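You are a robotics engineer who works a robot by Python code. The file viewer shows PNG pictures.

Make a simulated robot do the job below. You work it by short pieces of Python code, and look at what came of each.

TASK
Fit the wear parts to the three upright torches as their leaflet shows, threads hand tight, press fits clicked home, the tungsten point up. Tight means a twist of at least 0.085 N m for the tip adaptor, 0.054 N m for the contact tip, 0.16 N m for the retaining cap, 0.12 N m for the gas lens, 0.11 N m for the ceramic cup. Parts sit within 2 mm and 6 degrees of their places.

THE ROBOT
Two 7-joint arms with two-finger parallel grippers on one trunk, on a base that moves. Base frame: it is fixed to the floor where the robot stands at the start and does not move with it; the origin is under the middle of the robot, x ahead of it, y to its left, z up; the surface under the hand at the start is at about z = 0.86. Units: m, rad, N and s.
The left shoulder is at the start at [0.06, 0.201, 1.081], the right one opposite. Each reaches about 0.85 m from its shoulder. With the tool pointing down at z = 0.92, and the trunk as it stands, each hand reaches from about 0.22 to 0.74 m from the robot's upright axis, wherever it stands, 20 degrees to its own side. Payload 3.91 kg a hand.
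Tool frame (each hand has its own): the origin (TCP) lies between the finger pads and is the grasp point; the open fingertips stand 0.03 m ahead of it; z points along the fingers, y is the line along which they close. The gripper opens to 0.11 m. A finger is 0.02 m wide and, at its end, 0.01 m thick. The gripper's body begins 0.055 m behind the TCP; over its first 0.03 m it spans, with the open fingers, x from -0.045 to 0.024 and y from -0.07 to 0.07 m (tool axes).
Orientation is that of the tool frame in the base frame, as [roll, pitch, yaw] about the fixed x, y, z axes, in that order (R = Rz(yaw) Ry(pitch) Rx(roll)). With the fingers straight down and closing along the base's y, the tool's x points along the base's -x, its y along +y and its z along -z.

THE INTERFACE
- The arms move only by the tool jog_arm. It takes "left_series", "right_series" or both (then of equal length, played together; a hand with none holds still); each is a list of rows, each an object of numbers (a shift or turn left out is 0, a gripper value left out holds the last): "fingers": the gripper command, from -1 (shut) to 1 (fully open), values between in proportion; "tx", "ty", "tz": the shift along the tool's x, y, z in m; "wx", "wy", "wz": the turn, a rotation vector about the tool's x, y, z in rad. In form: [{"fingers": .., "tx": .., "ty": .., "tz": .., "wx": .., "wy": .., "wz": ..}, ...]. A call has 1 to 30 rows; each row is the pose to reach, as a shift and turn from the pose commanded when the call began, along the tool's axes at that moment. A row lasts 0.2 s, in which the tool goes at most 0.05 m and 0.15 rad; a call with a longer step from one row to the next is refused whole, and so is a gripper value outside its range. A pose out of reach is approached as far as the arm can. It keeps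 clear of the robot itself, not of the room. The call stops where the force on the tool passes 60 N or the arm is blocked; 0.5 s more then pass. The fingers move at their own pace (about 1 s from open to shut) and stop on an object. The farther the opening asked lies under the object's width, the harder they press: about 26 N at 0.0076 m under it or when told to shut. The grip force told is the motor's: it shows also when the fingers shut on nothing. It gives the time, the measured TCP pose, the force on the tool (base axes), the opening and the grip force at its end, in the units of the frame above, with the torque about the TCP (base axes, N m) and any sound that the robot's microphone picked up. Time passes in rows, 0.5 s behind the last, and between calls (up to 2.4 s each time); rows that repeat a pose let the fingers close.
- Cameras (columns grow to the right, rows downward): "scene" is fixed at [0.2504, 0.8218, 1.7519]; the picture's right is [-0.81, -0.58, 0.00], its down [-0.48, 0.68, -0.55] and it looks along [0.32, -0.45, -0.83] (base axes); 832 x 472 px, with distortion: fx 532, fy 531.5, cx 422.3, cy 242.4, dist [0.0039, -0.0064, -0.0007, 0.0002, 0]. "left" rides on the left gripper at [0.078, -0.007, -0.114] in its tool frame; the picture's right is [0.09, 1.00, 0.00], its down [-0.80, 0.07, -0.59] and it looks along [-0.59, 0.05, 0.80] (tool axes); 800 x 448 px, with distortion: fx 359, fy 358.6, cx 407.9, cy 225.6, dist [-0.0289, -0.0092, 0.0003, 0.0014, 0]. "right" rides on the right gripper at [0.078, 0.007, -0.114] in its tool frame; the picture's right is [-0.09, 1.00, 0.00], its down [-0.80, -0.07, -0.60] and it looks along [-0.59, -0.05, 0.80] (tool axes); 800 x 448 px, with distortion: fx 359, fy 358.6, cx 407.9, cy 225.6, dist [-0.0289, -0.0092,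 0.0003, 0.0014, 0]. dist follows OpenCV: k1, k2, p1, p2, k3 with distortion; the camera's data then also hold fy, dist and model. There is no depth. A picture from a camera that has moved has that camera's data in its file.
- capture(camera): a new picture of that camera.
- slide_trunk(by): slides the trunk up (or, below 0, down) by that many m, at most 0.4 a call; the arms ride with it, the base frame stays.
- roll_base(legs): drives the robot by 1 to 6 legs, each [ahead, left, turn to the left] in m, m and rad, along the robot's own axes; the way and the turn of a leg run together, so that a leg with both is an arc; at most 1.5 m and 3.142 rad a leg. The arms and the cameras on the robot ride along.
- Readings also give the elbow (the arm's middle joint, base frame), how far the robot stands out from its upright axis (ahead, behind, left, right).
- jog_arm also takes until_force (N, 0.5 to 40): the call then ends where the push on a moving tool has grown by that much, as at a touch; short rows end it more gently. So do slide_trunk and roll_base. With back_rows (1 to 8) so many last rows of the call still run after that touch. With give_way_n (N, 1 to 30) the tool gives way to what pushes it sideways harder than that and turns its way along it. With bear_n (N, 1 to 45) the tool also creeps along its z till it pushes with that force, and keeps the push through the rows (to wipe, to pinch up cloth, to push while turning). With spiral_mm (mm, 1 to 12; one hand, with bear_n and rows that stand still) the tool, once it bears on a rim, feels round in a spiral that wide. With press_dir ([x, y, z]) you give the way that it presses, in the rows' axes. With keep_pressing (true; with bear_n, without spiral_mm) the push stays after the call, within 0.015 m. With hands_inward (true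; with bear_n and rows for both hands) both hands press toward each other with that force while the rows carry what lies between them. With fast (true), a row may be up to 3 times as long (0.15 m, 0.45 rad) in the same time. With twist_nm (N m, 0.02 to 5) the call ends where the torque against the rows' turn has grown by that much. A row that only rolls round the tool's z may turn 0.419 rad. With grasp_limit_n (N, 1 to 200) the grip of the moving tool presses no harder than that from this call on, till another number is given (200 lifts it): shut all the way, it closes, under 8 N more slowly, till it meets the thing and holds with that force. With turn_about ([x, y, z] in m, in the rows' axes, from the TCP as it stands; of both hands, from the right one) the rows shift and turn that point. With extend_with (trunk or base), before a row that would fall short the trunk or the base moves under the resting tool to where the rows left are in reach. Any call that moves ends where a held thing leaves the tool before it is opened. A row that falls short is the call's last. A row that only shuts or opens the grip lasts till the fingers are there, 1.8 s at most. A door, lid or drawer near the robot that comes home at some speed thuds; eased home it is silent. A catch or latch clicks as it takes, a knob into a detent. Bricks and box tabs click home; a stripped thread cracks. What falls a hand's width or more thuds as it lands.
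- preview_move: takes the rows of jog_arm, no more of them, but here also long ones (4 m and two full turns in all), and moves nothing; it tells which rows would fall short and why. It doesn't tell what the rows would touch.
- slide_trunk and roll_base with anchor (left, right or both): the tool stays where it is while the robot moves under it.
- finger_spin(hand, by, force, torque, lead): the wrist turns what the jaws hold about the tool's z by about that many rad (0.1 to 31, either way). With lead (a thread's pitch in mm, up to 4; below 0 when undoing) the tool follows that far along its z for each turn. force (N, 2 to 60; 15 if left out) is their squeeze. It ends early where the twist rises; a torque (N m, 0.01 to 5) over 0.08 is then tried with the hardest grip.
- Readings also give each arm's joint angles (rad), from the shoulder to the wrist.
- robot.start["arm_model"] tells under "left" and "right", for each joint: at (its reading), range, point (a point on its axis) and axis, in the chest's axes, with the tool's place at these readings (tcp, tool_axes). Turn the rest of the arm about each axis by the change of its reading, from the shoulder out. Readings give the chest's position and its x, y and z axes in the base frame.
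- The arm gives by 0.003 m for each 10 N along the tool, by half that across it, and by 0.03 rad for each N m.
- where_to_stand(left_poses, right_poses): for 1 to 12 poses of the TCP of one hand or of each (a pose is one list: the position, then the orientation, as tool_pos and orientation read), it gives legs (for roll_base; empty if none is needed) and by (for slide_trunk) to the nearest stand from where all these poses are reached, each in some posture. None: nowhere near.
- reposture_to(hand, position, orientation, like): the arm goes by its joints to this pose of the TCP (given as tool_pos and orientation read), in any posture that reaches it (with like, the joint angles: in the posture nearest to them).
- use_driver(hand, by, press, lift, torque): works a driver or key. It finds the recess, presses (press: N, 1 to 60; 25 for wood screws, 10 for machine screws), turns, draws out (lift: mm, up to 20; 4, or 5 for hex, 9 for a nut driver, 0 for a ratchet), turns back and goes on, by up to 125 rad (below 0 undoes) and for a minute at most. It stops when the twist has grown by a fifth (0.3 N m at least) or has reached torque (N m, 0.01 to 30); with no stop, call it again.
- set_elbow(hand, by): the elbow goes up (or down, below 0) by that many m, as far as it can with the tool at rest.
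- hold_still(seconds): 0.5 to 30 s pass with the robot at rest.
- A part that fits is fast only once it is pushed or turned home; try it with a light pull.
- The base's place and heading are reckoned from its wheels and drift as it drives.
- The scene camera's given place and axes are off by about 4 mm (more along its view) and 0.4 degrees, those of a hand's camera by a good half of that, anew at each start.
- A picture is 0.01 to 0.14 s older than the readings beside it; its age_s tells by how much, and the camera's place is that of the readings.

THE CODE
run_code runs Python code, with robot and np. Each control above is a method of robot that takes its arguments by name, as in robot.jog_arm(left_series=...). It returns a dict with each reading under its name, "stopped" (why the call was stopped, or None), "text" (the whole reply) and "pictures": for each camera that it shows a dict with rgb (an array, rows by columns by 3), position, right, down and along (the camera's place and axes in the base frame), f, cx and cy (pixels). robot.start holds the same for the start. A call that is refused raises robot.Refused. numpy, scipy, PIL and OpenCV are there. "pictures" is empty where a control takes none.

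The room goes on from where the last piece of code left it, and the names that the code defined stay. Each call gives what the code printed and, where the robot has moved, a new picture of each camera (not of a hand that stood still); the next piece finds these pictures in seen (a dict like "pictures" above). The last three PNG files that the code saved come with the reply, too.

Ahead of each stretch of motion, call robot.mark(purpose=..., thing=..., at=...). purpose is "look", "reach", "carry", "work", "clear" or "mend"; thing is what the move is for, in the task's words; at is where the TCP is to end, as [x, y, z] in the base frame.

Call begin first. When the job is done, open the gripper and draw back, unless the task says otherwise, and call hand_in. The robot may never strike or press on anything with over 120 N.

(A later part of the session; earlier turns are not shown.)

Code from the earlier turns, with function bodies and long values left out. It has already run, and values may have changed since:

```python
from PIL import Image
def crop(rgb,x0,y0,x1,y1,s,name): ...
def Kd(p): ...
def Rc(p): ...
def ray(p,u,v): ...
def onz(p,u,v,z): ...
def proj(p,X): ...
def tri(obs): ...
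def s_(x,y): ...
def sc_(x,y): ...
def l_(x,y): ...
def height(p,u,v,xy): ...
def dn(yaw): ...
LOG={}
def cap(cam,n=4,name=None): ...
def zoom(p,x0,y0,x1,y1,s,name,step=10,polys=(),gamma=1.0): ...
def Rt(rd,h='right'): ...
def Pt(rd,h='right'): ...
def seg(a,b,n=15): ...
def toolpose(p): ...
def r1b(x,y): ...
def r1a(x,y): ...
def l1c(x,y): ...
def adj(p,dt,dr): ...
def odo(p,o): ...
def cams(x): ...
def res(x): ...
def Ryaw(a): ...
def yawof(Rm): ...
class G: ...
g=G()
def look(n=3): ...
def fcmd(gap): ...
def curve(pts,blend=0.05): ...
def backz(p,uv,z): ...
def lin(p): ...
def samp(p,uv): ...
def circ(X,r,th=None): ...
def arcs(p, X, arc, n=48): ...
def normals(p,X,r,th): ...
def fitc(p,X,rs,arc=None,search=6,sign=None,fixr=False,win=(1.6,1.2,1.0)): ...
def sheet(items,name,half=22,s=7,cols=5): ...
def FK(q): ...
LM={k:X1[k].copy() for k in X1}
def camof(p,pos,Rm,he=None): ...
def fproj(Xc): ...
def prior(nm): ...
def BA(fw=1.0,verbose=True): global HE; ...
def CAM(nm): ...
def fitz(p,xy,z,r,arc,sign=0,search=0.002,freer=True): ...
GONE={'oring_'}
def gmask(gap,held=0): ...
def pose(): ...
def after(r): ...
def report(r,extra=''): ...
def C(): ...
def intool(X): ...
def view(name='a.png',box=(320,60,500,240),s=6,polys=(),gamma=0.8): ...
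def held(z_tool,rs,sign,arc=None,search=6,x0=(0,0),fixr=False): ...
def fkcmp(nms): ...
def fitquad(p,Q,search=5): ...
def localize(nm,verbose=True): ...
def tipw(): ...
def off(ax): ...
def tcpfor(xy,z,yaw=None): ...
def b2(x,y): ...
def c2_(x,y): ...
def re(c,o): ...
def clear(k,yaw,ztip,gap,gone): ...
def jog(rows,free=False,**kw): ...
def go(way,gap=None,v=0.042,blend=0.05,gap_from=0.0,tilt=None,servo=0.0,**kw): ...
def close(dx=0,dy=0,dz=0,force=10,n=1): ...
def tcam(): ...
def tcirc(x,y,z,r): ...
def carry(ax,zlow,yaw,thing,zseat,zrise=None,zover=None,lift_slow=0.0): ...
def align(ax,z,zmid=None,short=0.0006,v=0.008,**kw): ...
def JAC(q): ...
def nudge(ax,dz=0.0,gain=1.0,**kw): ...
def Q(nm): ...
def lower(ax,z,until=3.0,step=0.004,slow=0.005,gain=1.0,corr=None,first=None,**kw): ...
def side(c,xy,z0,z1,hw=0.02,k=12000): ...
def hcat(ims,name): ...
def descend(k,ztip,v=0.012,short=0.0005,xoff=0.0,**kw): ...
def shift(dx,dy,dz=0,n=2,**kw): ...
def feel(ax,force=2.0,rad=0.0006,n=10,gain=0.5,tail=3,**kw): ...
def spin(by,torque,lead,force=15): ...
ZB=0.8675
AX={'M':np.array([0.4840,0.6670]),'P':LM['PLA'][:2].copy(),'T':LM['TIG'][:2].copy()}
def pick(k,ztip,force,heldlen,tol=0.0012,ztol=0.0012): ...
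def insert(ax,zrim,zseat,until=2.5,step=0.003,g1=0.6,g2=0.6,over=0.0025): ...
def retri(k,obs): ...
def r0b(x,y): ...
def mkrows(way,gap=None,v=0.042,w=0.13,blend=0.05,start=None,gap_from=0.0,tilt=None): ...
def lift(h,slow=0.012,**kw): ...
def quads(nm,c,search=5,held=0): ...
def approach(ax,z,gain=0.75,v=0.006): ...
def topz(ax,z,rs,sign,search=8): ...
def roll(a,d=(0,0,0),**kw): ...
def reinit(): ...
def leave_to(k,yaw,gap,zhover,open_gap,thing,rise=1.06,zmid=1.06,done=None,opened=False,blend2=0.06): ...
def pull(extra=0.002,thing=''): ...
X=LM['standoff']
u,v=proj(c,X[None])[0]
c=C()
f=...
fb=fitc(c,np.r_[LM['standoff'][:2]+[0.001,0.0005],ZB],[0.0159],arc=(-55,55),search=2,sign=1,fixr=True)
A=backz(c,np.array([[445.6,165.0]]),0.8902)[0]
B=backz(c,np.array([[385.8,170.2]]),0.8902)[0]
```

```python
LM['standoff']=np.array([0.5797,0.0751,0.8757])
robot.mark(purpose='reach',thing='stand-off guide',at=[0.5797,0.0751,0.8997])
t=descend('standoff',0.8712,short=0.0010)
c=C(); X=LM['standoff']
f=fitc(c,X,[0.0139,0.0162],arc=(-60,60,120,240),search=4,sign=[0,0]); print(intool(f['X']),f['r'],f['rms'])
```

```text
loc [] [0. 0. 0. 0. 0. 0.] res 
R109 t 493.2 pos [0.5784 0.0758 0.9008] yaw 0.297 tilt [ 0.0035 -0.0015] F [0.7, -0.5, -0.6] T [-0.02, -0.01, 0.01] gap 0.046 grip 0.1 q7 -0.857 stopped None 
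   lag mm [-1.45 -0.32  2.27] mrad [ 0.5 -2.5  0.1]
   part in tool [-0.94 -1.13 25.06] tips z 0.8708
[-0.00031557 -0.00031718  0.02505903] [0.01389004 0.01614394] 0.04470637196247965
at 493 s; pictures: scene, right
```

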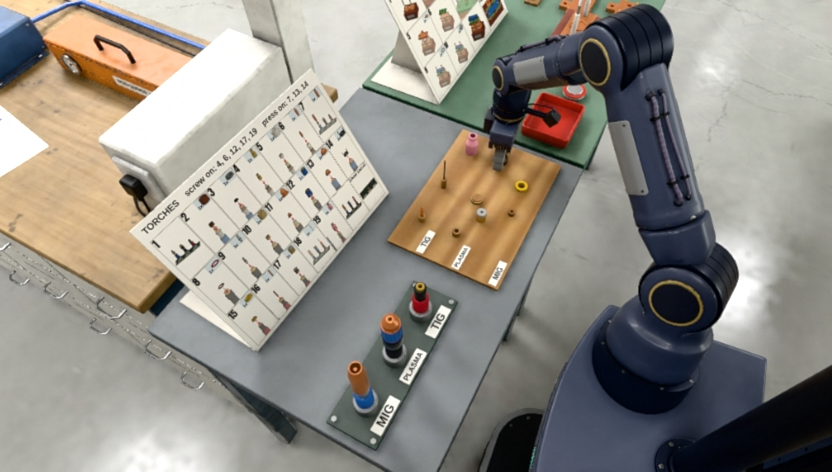

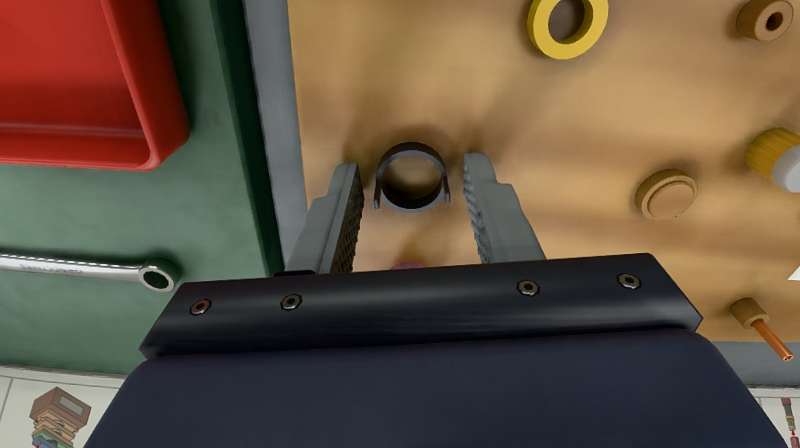

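```python
GONE.add('standoff'); g.held=0.004
close(force=16)
g.zt=pose()[0][2]-0.8757; g.zb=pose()[0][2]-ZB; print(g.zt,g.zb)
f=held(g.zt,[0.0139,0.0162],[0,0],arc=(-55,55,125,235),search=4)
view(box=(360,125,470,225),s=8,gamma=0.6)
```

```text
loc [] [0. 0. 0. 0. 0. 0.] res 
R110 t 494.4 pos [0.5794 0.0755 0.9007] yaw 0.296 tilt [0.0035 0.0008] F [0.6, 0.4, 2.1] T [0.0, -0.01, -0.03] gap 0.0316 grip 15.4 q7 -0.855 stopped None 
   > right_mean force: [0.12, -0.06, 0.32]
   lag mm [-0.23 -0.61  1.84] mrad [ 0.5 -0.2 -0.5]
0.024972267588579733 0.03317226758857972
   held [-0.48  0.02 24.97] r [13.84 16.15] rms 0.06 73
at 494 s; pictures: scene, right, a.png
```

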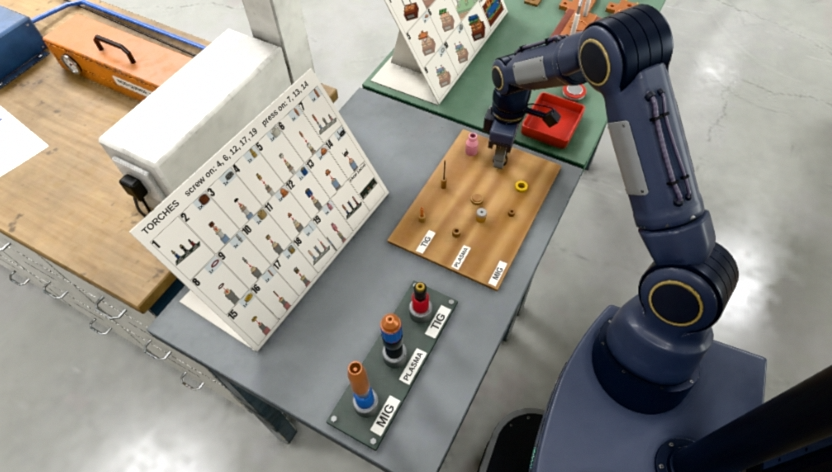

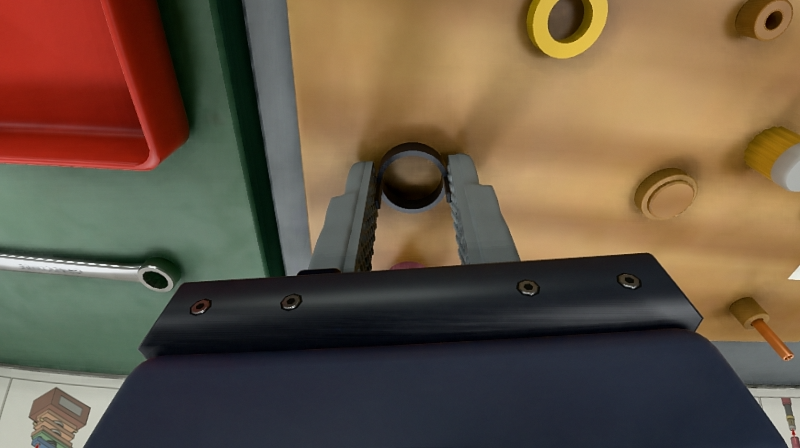

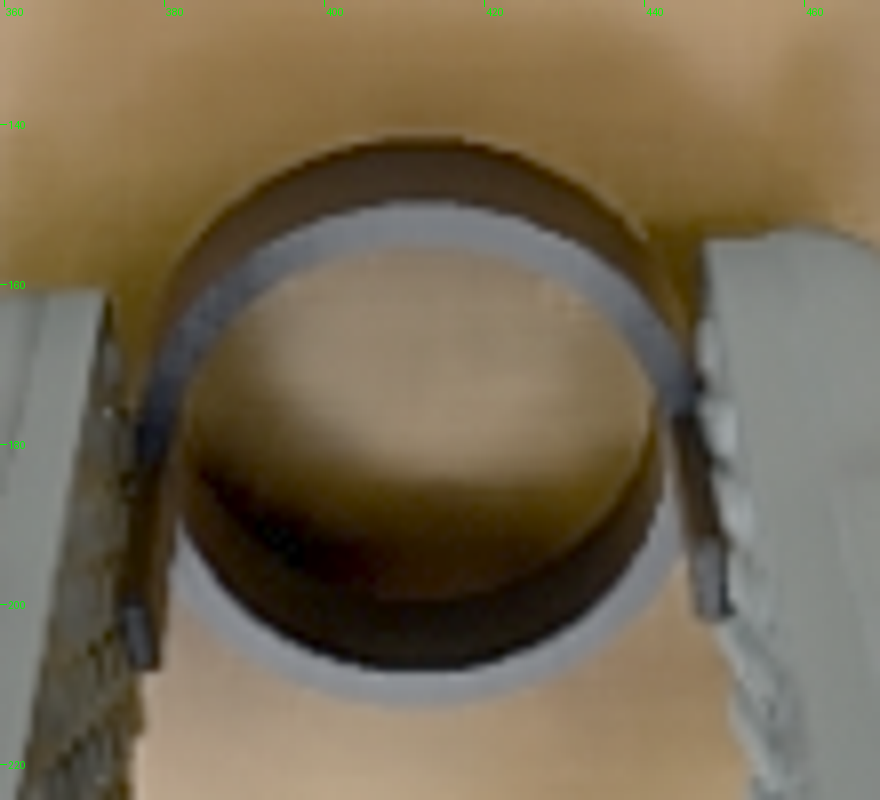

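```python
g.tip=np.array([-0.0005,0.0,0.0332])
g.cp=g.cp+0.6*(pose()[0]-g.cp)
carry('P',1.025,0.122,'stand-off guide',1.004,zrise=1.05,zover=1.09)
f=held(g.zt,[0.0139,0.0162],[0,0],arc=(-55,55,125,235),search=4)
view(box=(350,100,480,230),s=7,gamma=0.7,polys=[proj(C(),circ(np.r_[AX['P'],1.0209],0.0063))])
```

```text
loc ['lens', 'TIG', 'collet', 'lT0', 'lP0', 'lM0', 'bP0', 'bT0'] [-0.1  0.3  0.3  0.1  0.7 -0.1] res 1.5
R111 t 499.2 pos [0.4933 0.5718 1.0572] yaw 0.117 tilt [ 0.0027 -0.0051] F [-0.3, 0.5, 0.4] T [0.0, 0.01, 0.02] gap 0.0317 grip 15.1 q7 0.632 stopped None 
   lag mm [-2.23 -0.86 -1.03] mrad [-0.3 -6.1 -4.8]
   err mm [-2.23 -0.86 -1.03] rows 18
   lower end z 1.0240 off mm [-2.06 -0.78]
   held [-0.51  0.05 24.97] r [13.87 16.14] rms 0.06 76
at 499 s; pictures: scene, right, a.png
```

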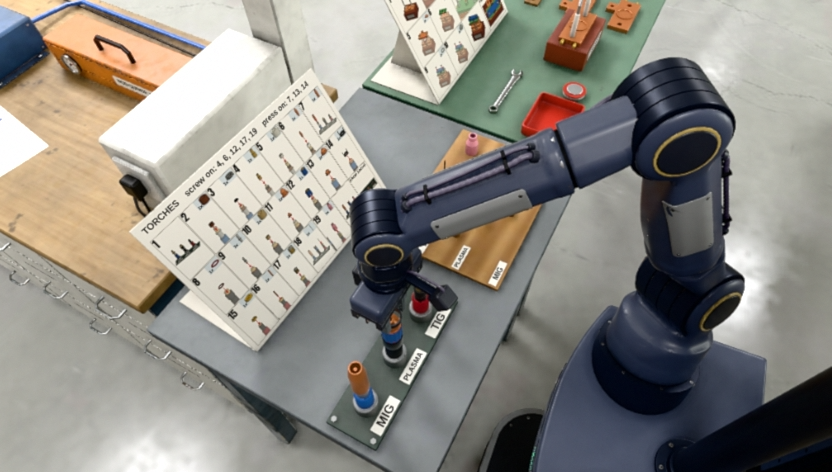

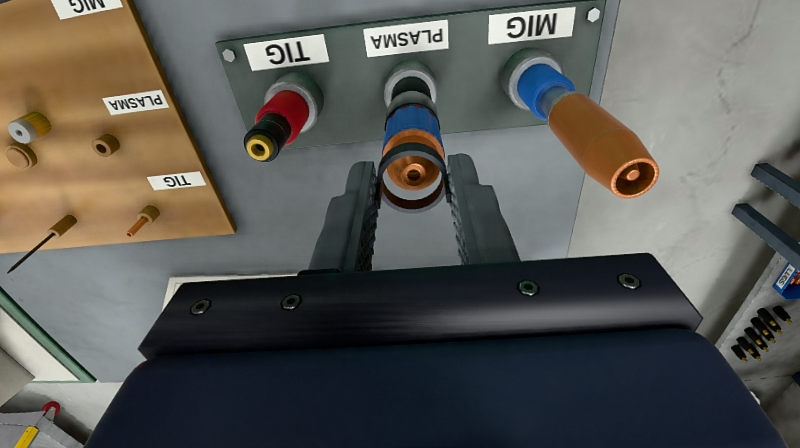

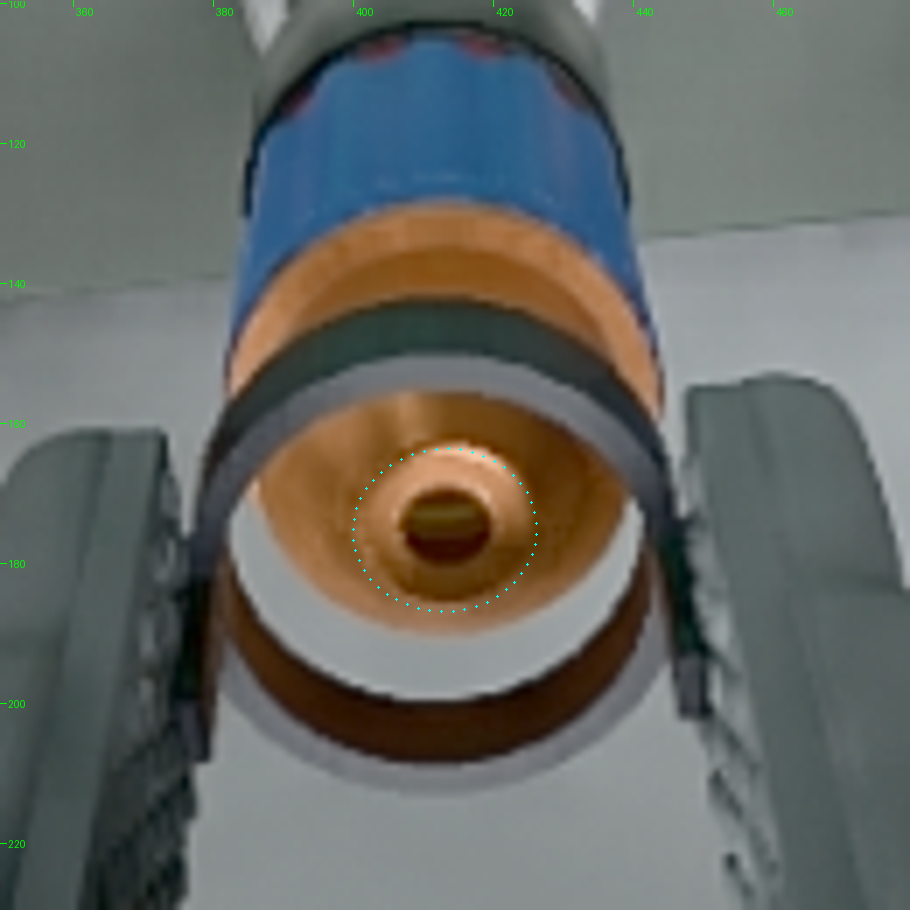

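```python
approach('P',1.0145,gain=0.5)
```

```text
loc ['TIG', 'collet', 'lT0', 'lP0', 'bP0', 'bT0'] [ 0.2  0.2 -0.3  0.9  0.7  0.2] res 2.1
R112 t 500.2 pos [0.4979 0.5733 1.0502] yaw 0.117 tilt [ 0.0032 -0.005 ] F [0.1, -0.1, -0.6] T [-0.02, 0.03, -0.06] gap 0.0317 grip 15.2 q7 0.625 stopped None 
   lag mm [1.7  0.36 1.61] mrad [ 0.2 -5.9 -4.9]
   lower end z 1.0170 off mm [2.56 0.73]
at 500 s; pictures: scene, right
```

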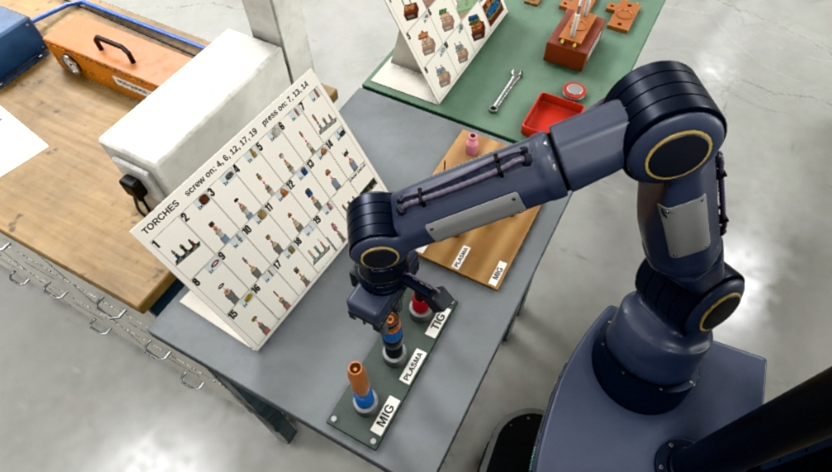

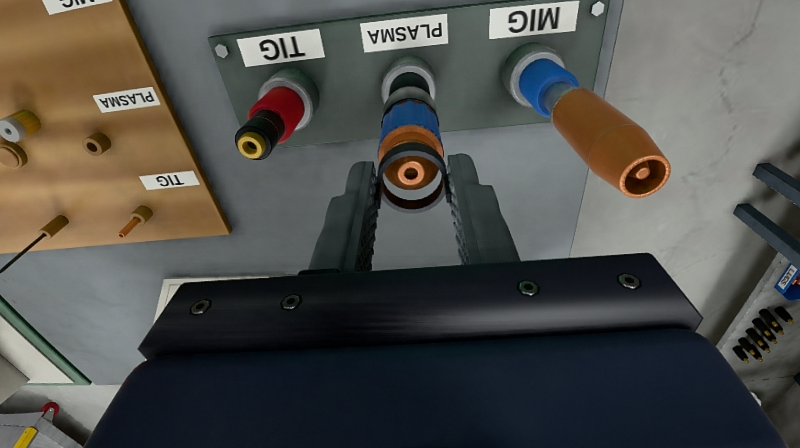

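```python
lower('P',1.0000,until=4,step=0.0015,slow=0.02,gain=0.85)
f=held(g.zt,[0.0139,0.0162],[0,0],arc=(-55,55,125,235),search=4)
view(box=(350,100,480,230),s=7,gamma=0.7,polys=[proj(C(),circ(np.r_[AX['P'],1.0209],0.0063))])
```

```text
loc ['TIG', 'collet', 'lT0', 'lP0', 'lM0', 'bP0', 'bT0'] [ 0.2 -0.3 -0.2 -0.5  0.  -0.3] res 2.1
R113 t 502.7 pos [0.4955 0.5728 1.0375] yaw 0.117 tilt [ 0.0004 -0.0003] F [-2.1, -0.4, -2.7] T [0.0, 0.07, 0.0] gap 0.0317 grip 15.2 q7 0.625 stopped stopped in row 10 (right hand): the force on the tool changed by as much as was asked; the commanded pose now lies on the row's line, as far along as the tool got 
   > heard: snap
   > stopped in row 10 (right hand): the force on the tool changed by as much as was asked; the commanded pose now lies on the row's line, as far along as the tool got
   lag mm [1.41 0.47 0.  ] mrad [-2.6 -1.3 -5.1]
   corr [-2.18 -0.62] got [ -2.62  -0.61 -12.64]
   lower end z 1.0043 off mm [-0.06  0.12]
   held [-0.55  0.06 24.97] r [13.17 16.12] rms 0.09 76
at 503 s; pictures: scene, right, a.png
```

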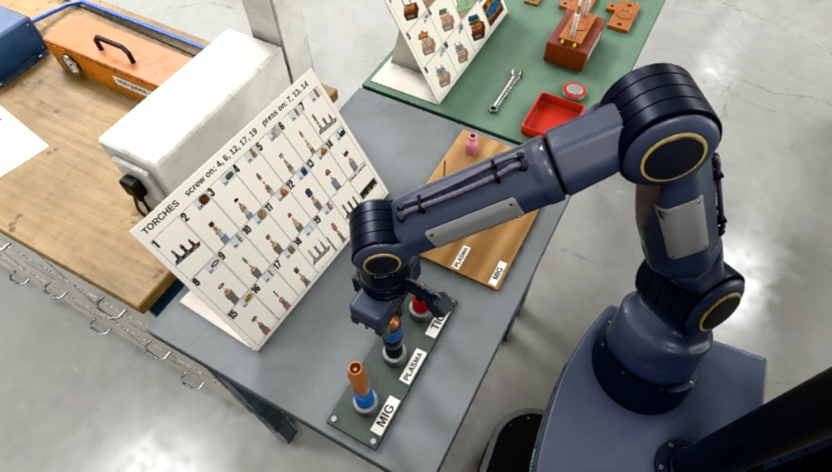

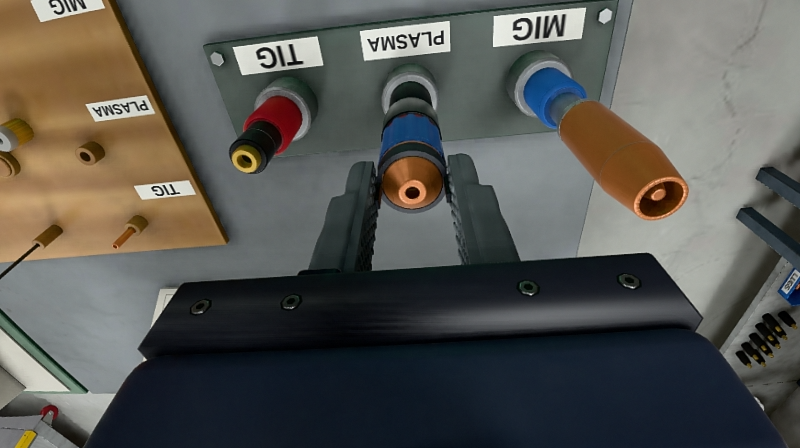

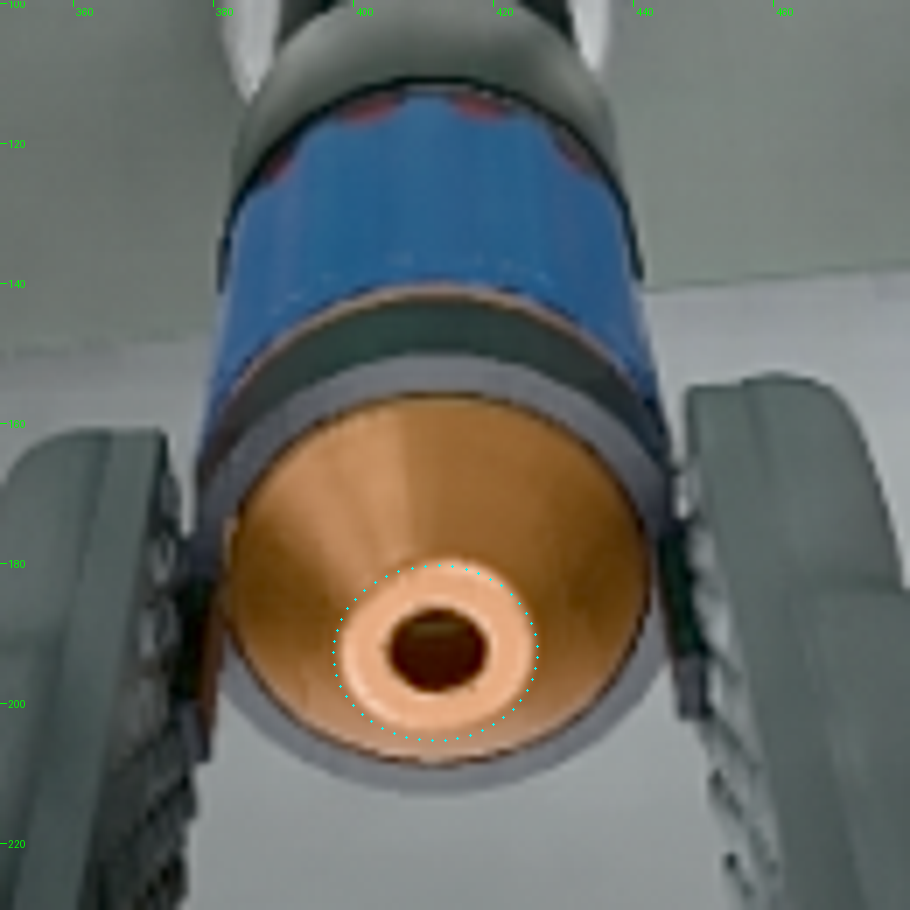

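```python
r=pull(0.0015,'the stand-off guide')
zoom(LOG['R99'],180,35,320,150,7,'a.png',20,gamma=0.55)
zoom(LOG['R100'],690,0,800,330,3,'b.png',20)
pl=cap('left',4); zoom(pl,20,110,115,190,10,'c.png',10,gamma=0.55)
```

```text
loc ['TIG', 'collet', 'lT0', 'lP0', 'lM0', 'bP0', 'bT0'] [-0.4 -0.4 -0.2 -0.   0.6 -0.1] res 2.3
R114 t 503.7 pos [0.496  0.5726 1.0411] yaw 0.117 tilt [ 0.0015 -0.0014] F [-0.9, 0.4, -0.2] T [0.05, 0.05, 0.01] gap 0.0317 grip 15.2 q7 0.625 stopped None 
   > right_mean force: [-1.44, 0.35, -0.26]
   > heard: pop
   lag mm [1.92 0.29 2.06] mrad [-1.5 -2.4 -4.7]
   rose mm 3.56
at 504 s; pictures: scene, right, a.png, b.png, c.png
```

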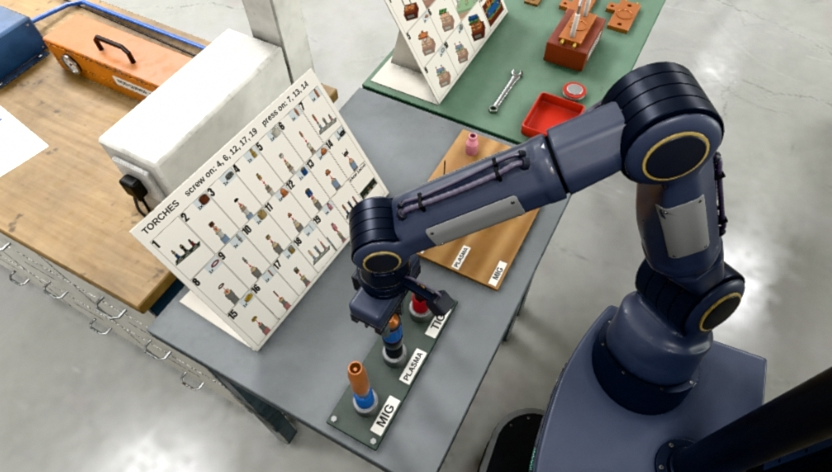

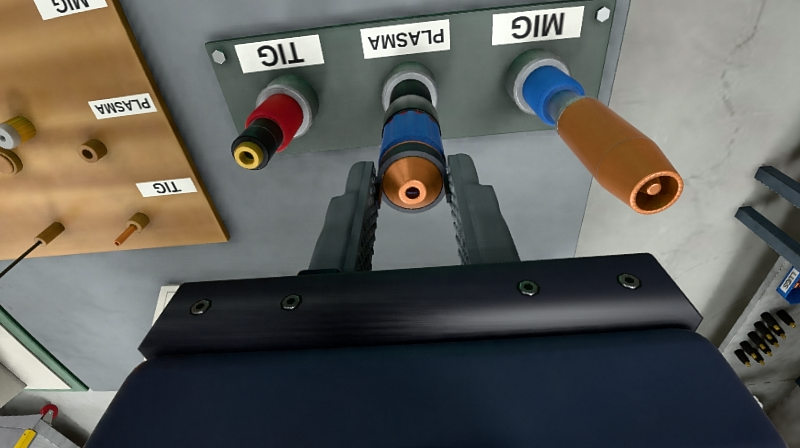

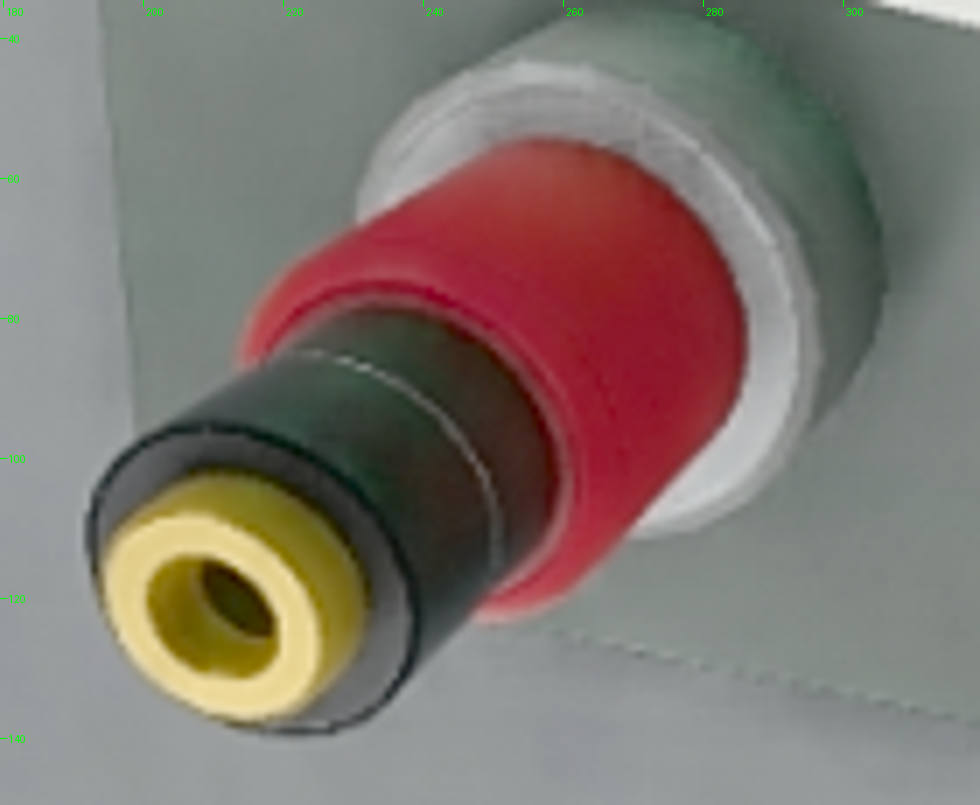

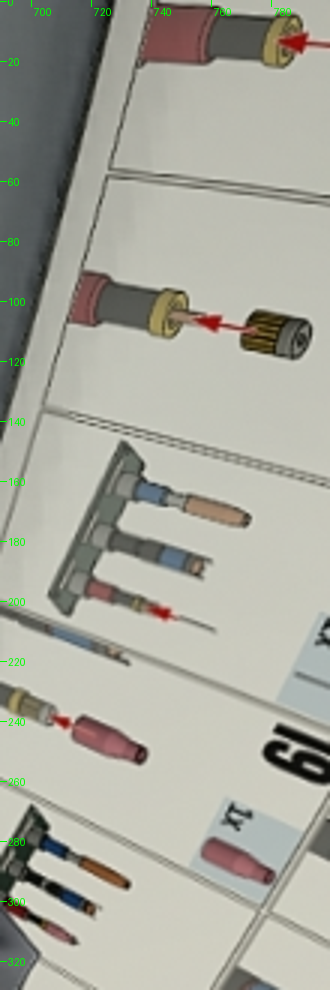

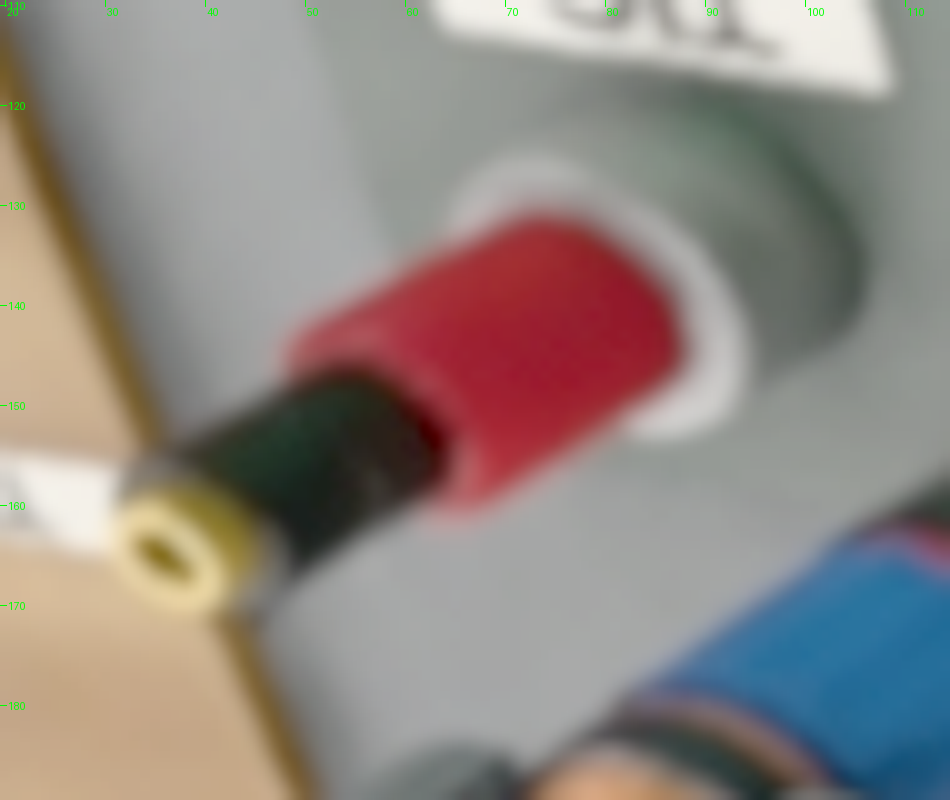

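```python
a=Image.open('a.png')
zoom(LOG['R113'],365,95,460,220,6,'a.png',20,gamma=0.7); zoom(LOG['R114'],365,95,460,220,6,'b.png',20,gamma=0.7)
hcat([Image.open('a.png'),Image.open('b.png')],'a.png')
pl=cap('left',4); zoom(pl,65,140,155,220,10,'b.png',10,gamma=.6)
for nm in ('R113','R114'):
    g_=g.p; g.p=LOG[nm]; held(0.0166,[0.0031],1,search=6); g.p=g_
```

```text
held [-0.22  0.02 16.6 ] r [3.16] rms 0.05 48
   held [-0.24  0.05 16.6 ] r [3.18] rms 0.06 48
at 504 s; pictures: a.png, b.png
```

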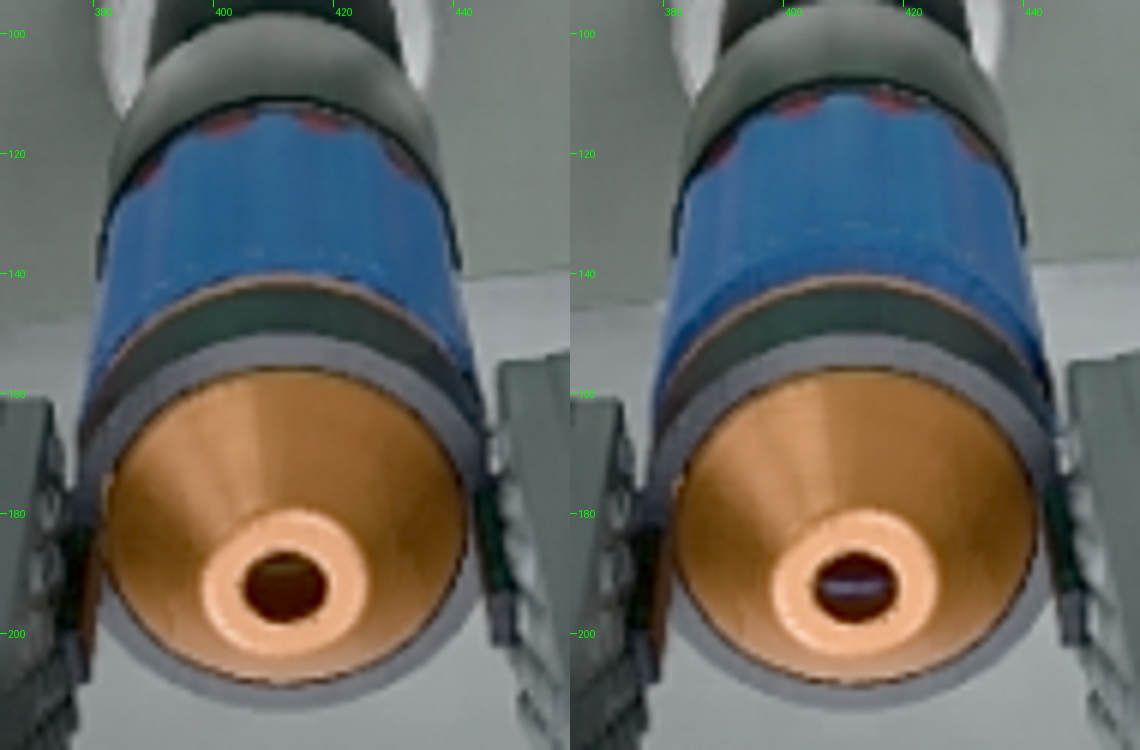

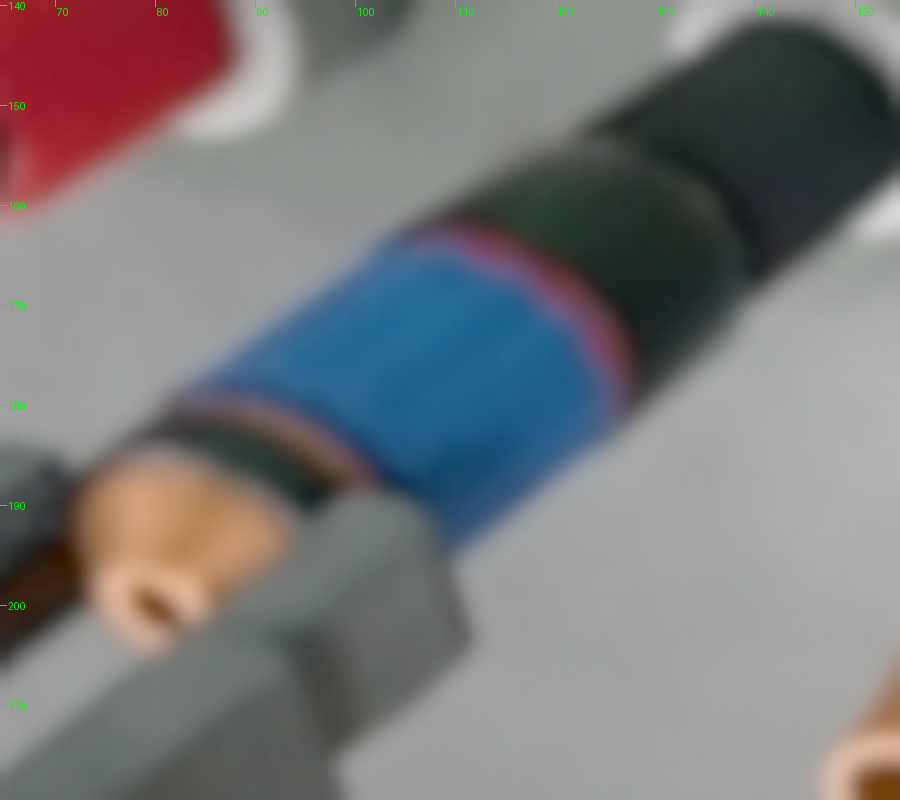

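```python
robot.mark(purpose='mend',thing='shield with stand-off guide: lift clear',at=[0.4955,0.5727,1.047])
e=tipw(); d=(AX['P']-e[:2])*0.7
jog([dict(zip(('tx','ty','tz'),map(float,g.cR.T@np.r_[d,h]))) for h in (0.002,0.0045,0.006)])
off('P')
g_=held(0.0166,[0.0031],1,search=6)
```

```text
loc ['TIG', 'collet', 'lT0', 'lP0', 'lM0', 'bP0', 'bT0'] [-0.2  0.3 -0.2  0.1  0.5  0.6] res 1.7
R115 t 504.8 pos [0.4956 0.5719 1.0461] yaw 0.118 tilt [ 0.0014 -0.0035] F [0.0, 0.3, -0.4] T [-0.02, -0.02, 0.0] gap 0.0317 grip 14.8 q7 0.627 stopped None 
   lag mm [ 1.92 -0.44  1.04] mrad [-1.6 -4.5 -4.5]
   lower end z 1.0129 off mm [ 0.21 -0.74]
   held [-0.19  0.04 16.6 ] r [3.2] rms 0.06 48
at 505 s; pictures: scene, right
```

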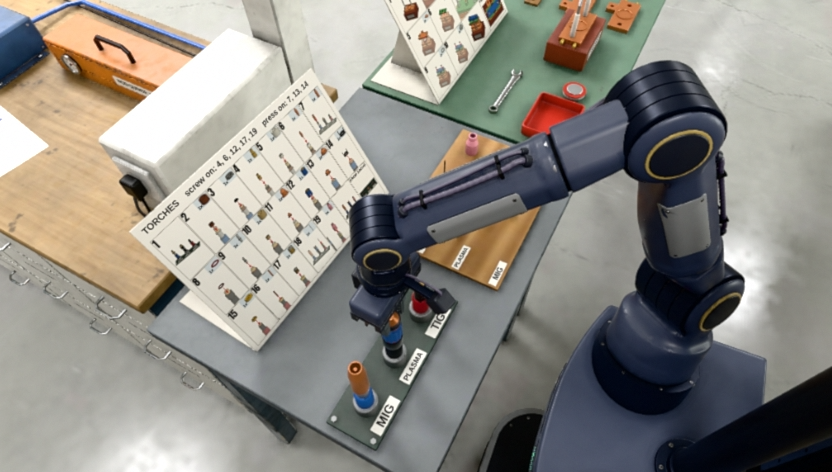

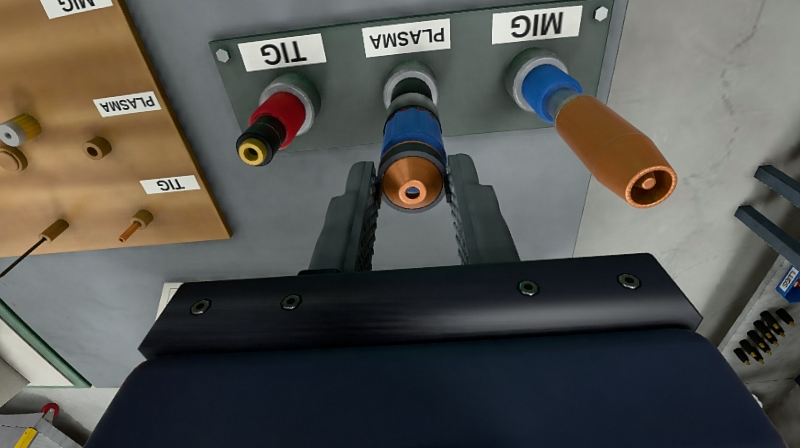

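```python
robot.mark(purpose='mend',thing='press the shield home again',at=[0.4955,0.5727,1.0375])
lower('P',0.9985,until=10,step=0.0015,slow=0.02,gain=0.85)
g_=held(0.0166,[0.0031],1,search=6)
view(box=(365,95,460,220),s=7,gamma=0.7)
```

```text
loc ['TIG', 'collet', 'lT0', 'lP0', 'lM0', 'bP0', 'bT0'] [-0.3 -0.3 -0.3  0.1  0.6 -0.4] res 2.0
R116 t 507.4 pos [0.4958 0.5731 1.0375] yaw 0.117 tilt [-0.0004 -0.002 ] F [-0.3, 0.1, -0.4] T [-0.02, 0.04, 0.02] gap 0.0317 grip 14.8 q7 0.628 stopped stopped in row 10 (right hand): the force on the tool changed by as much as was asked; the commanded pose now lies on the row's line, as far along as the tool got 
   > stopped in row 10 (right hand): the force on the tool changed by as much as was asked; the commanded pose now lies on the row's line, as far along as the tool got
   lag mm [2.23 0.11 0.  ] mrad [-3.3 -3.  -5. ]
   corr [-0.18  0.63] got [ 0.08  1.12 -8.62]
   lower end z 1.0043 off mm [0.3  0.38]
   held [-0.24  0.02 16.6 ] r [3.18] rms 0.06 48
at 507 s; pictures: scene, right, a.png
```

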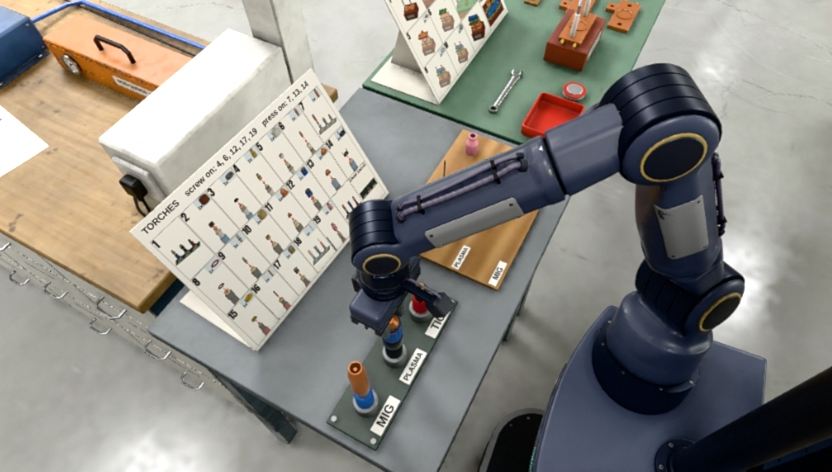

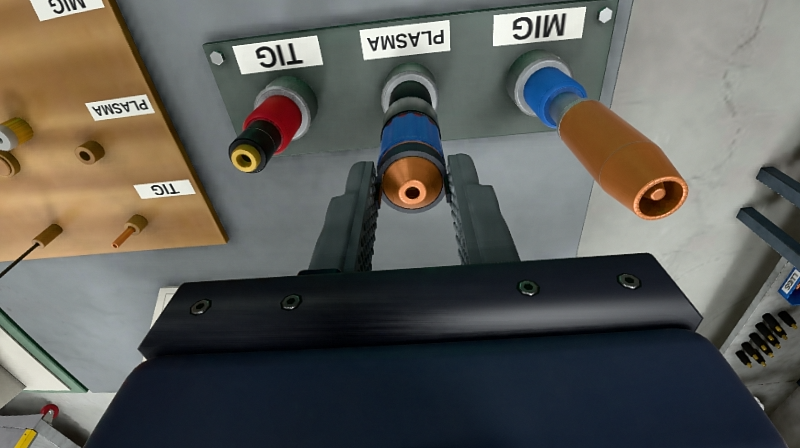

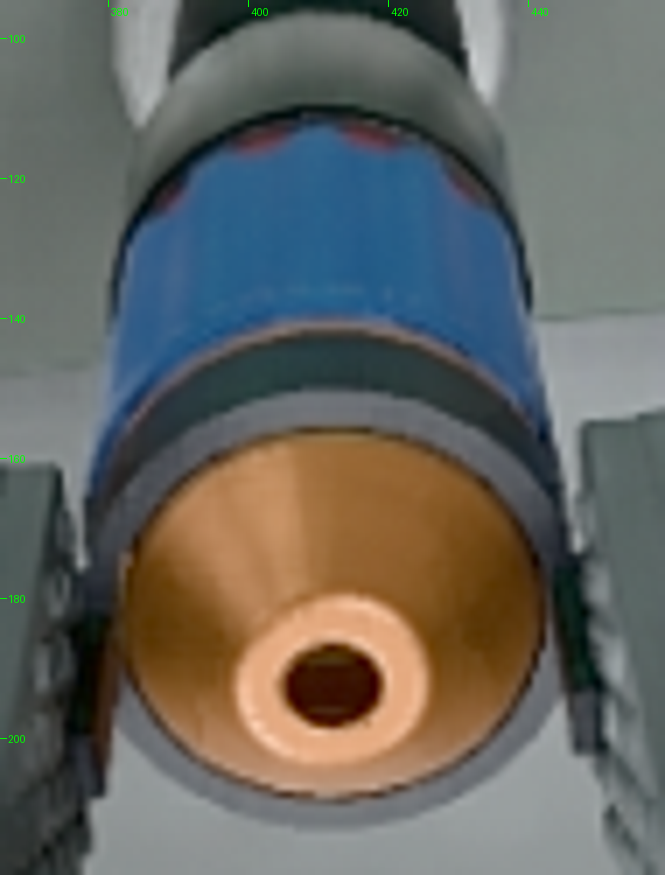

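```python
print(g.r['text'][300:])
zoom(LOG['R113'],365,95,460,220,6,'a.png',20,gamma=0.7); zoom(LOG['R116'],365,95,460,220,6,'b.png',20,gamma=0.7)
hcat([Image.open('a.png'),Image.open('b.png')],'a.png')
pl=cap('left',4); zoom(pl,65,140,155,220,10,'b.png',10,gamma=.6)
```

```text
0.0222, 0.759, 1.3996]
right_tool_pos: [0.4953, 0.5735, 1.0376]
right_orientation: [-3.14, 0.002, -3.025]
right_contact_force: [-0.3, 0.1, -0.4]
right_torque: [-0.02, 0.04, 0.02]
right_finger_gap: 0.0317
right_gripper_force: 14.8
right_joint angles: [-0.812, 0.663, -0.386, 1.574, -0.086, 1.107, 0.628]
right_elbow: [0.2883, 0.3792, 1.3843]
right joints allow a turn about the tool's z of: [3.142, -4.189]
trunk travel left (down, up): [-0.525, 0.065]
robot x, y, heading: [0.0571, 0.4852, 0.215]
stands out: [0.499, 0.287, 0.414, 0.298]
chest position: [0.058, 0.4878, 1.0809]
chest axes: [[0.9766, 0.2152, -0.0011], [-0.2152, 0.9766, -0.0007], [0.0009, 0.0009, 1.0]]
stopped in row 10 (right hand): the force on the tool changed by as much as was asked; the commanded pose now lies on the row's line, as far along as the tool got
at 507 s; pictures: a.png, b.png
```

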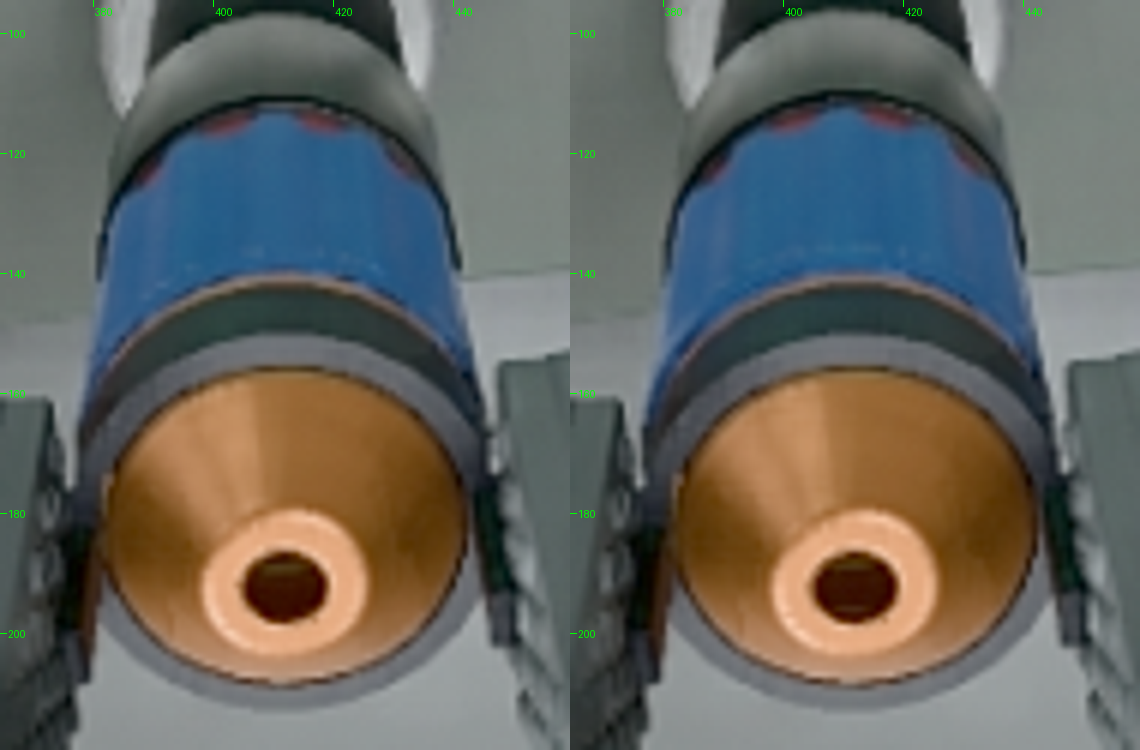

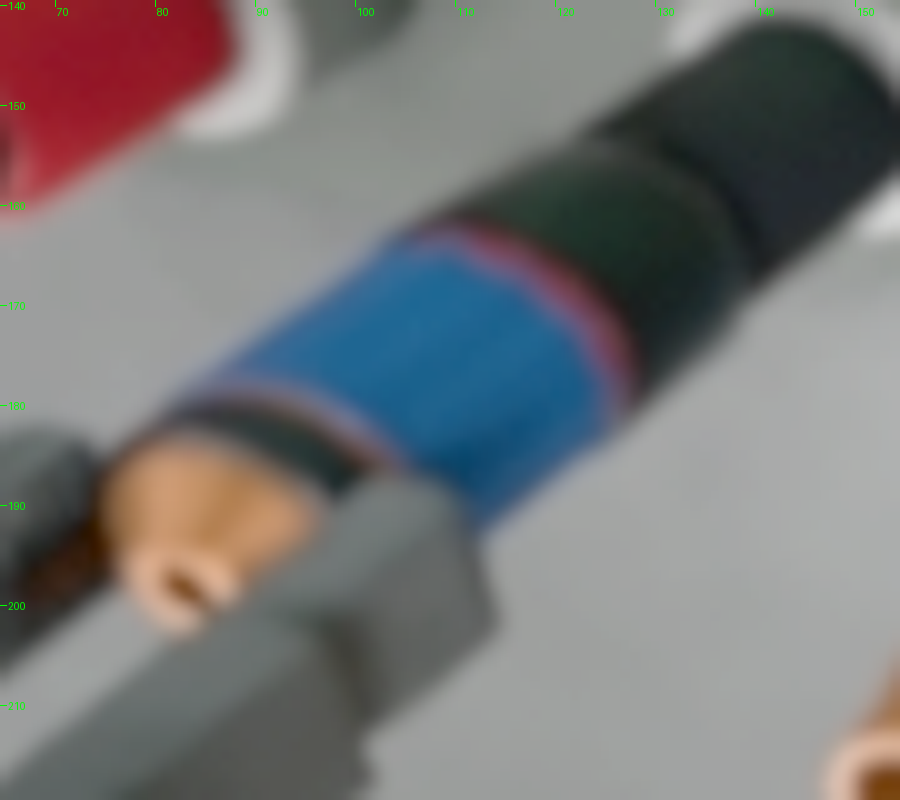

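```python
robot.mark(purpose='mend',thing='light pull on the shield, lift it clear if loose',at=[0.4955,0.5727,1.0625])
hs=np.array([0.4,0.8,1.2,1.6,2.0,2.6,3.5,5.5,9,13,17,21,24,25])*1e-3
r=jog([dict(zip(('tx','ty','tz'),map(float,g.cR.T@np.r_[0,0,h]))) for h in hs],until_force=2.5)
off('P')
g_=held(0.0166,[0.0031],1,search=6)
view(box=(365,85,460,220),s=7,gamma=0.7)
```

```text
loc ['TIG', 'collet', 'lT0', 'lP0', 'lM0', 'bP0', 'bT0'] [ 0.3 -0.1  0.1  0.6 -0.1 -0.1] res 1.0
R117 t 509.8 pos [0.4957 0.5734 1.0418] yaw 0.117 tilt [-0.0011 -0.0025] F [-0.3, -1.7, 1.6] T [-0.09, -0.01, 0.0] gap 0.0317 grip 15.3 q7 0.63 stopped stopped in row 9 (right hand): the force on the tool changed by as much as was asked; the commanded pose now lies on the row's line, as far along as the tool got 
   > stopped in row 9 (right hand): the force on the tool changed by as much as was asked; the commanded pose now lies on the row's line, as far along as the tool got
   lag mm [2.12 0.46 0.  ] mrad [-4.1 -3.5 -4.6]
   lower end z 1.0086 off mm [0.2  0.71]
   held [-0.24  0.03 16.6 ] r [3.19] rms 0.07 48
at 510 s; pictures: scene, right, a.png
```

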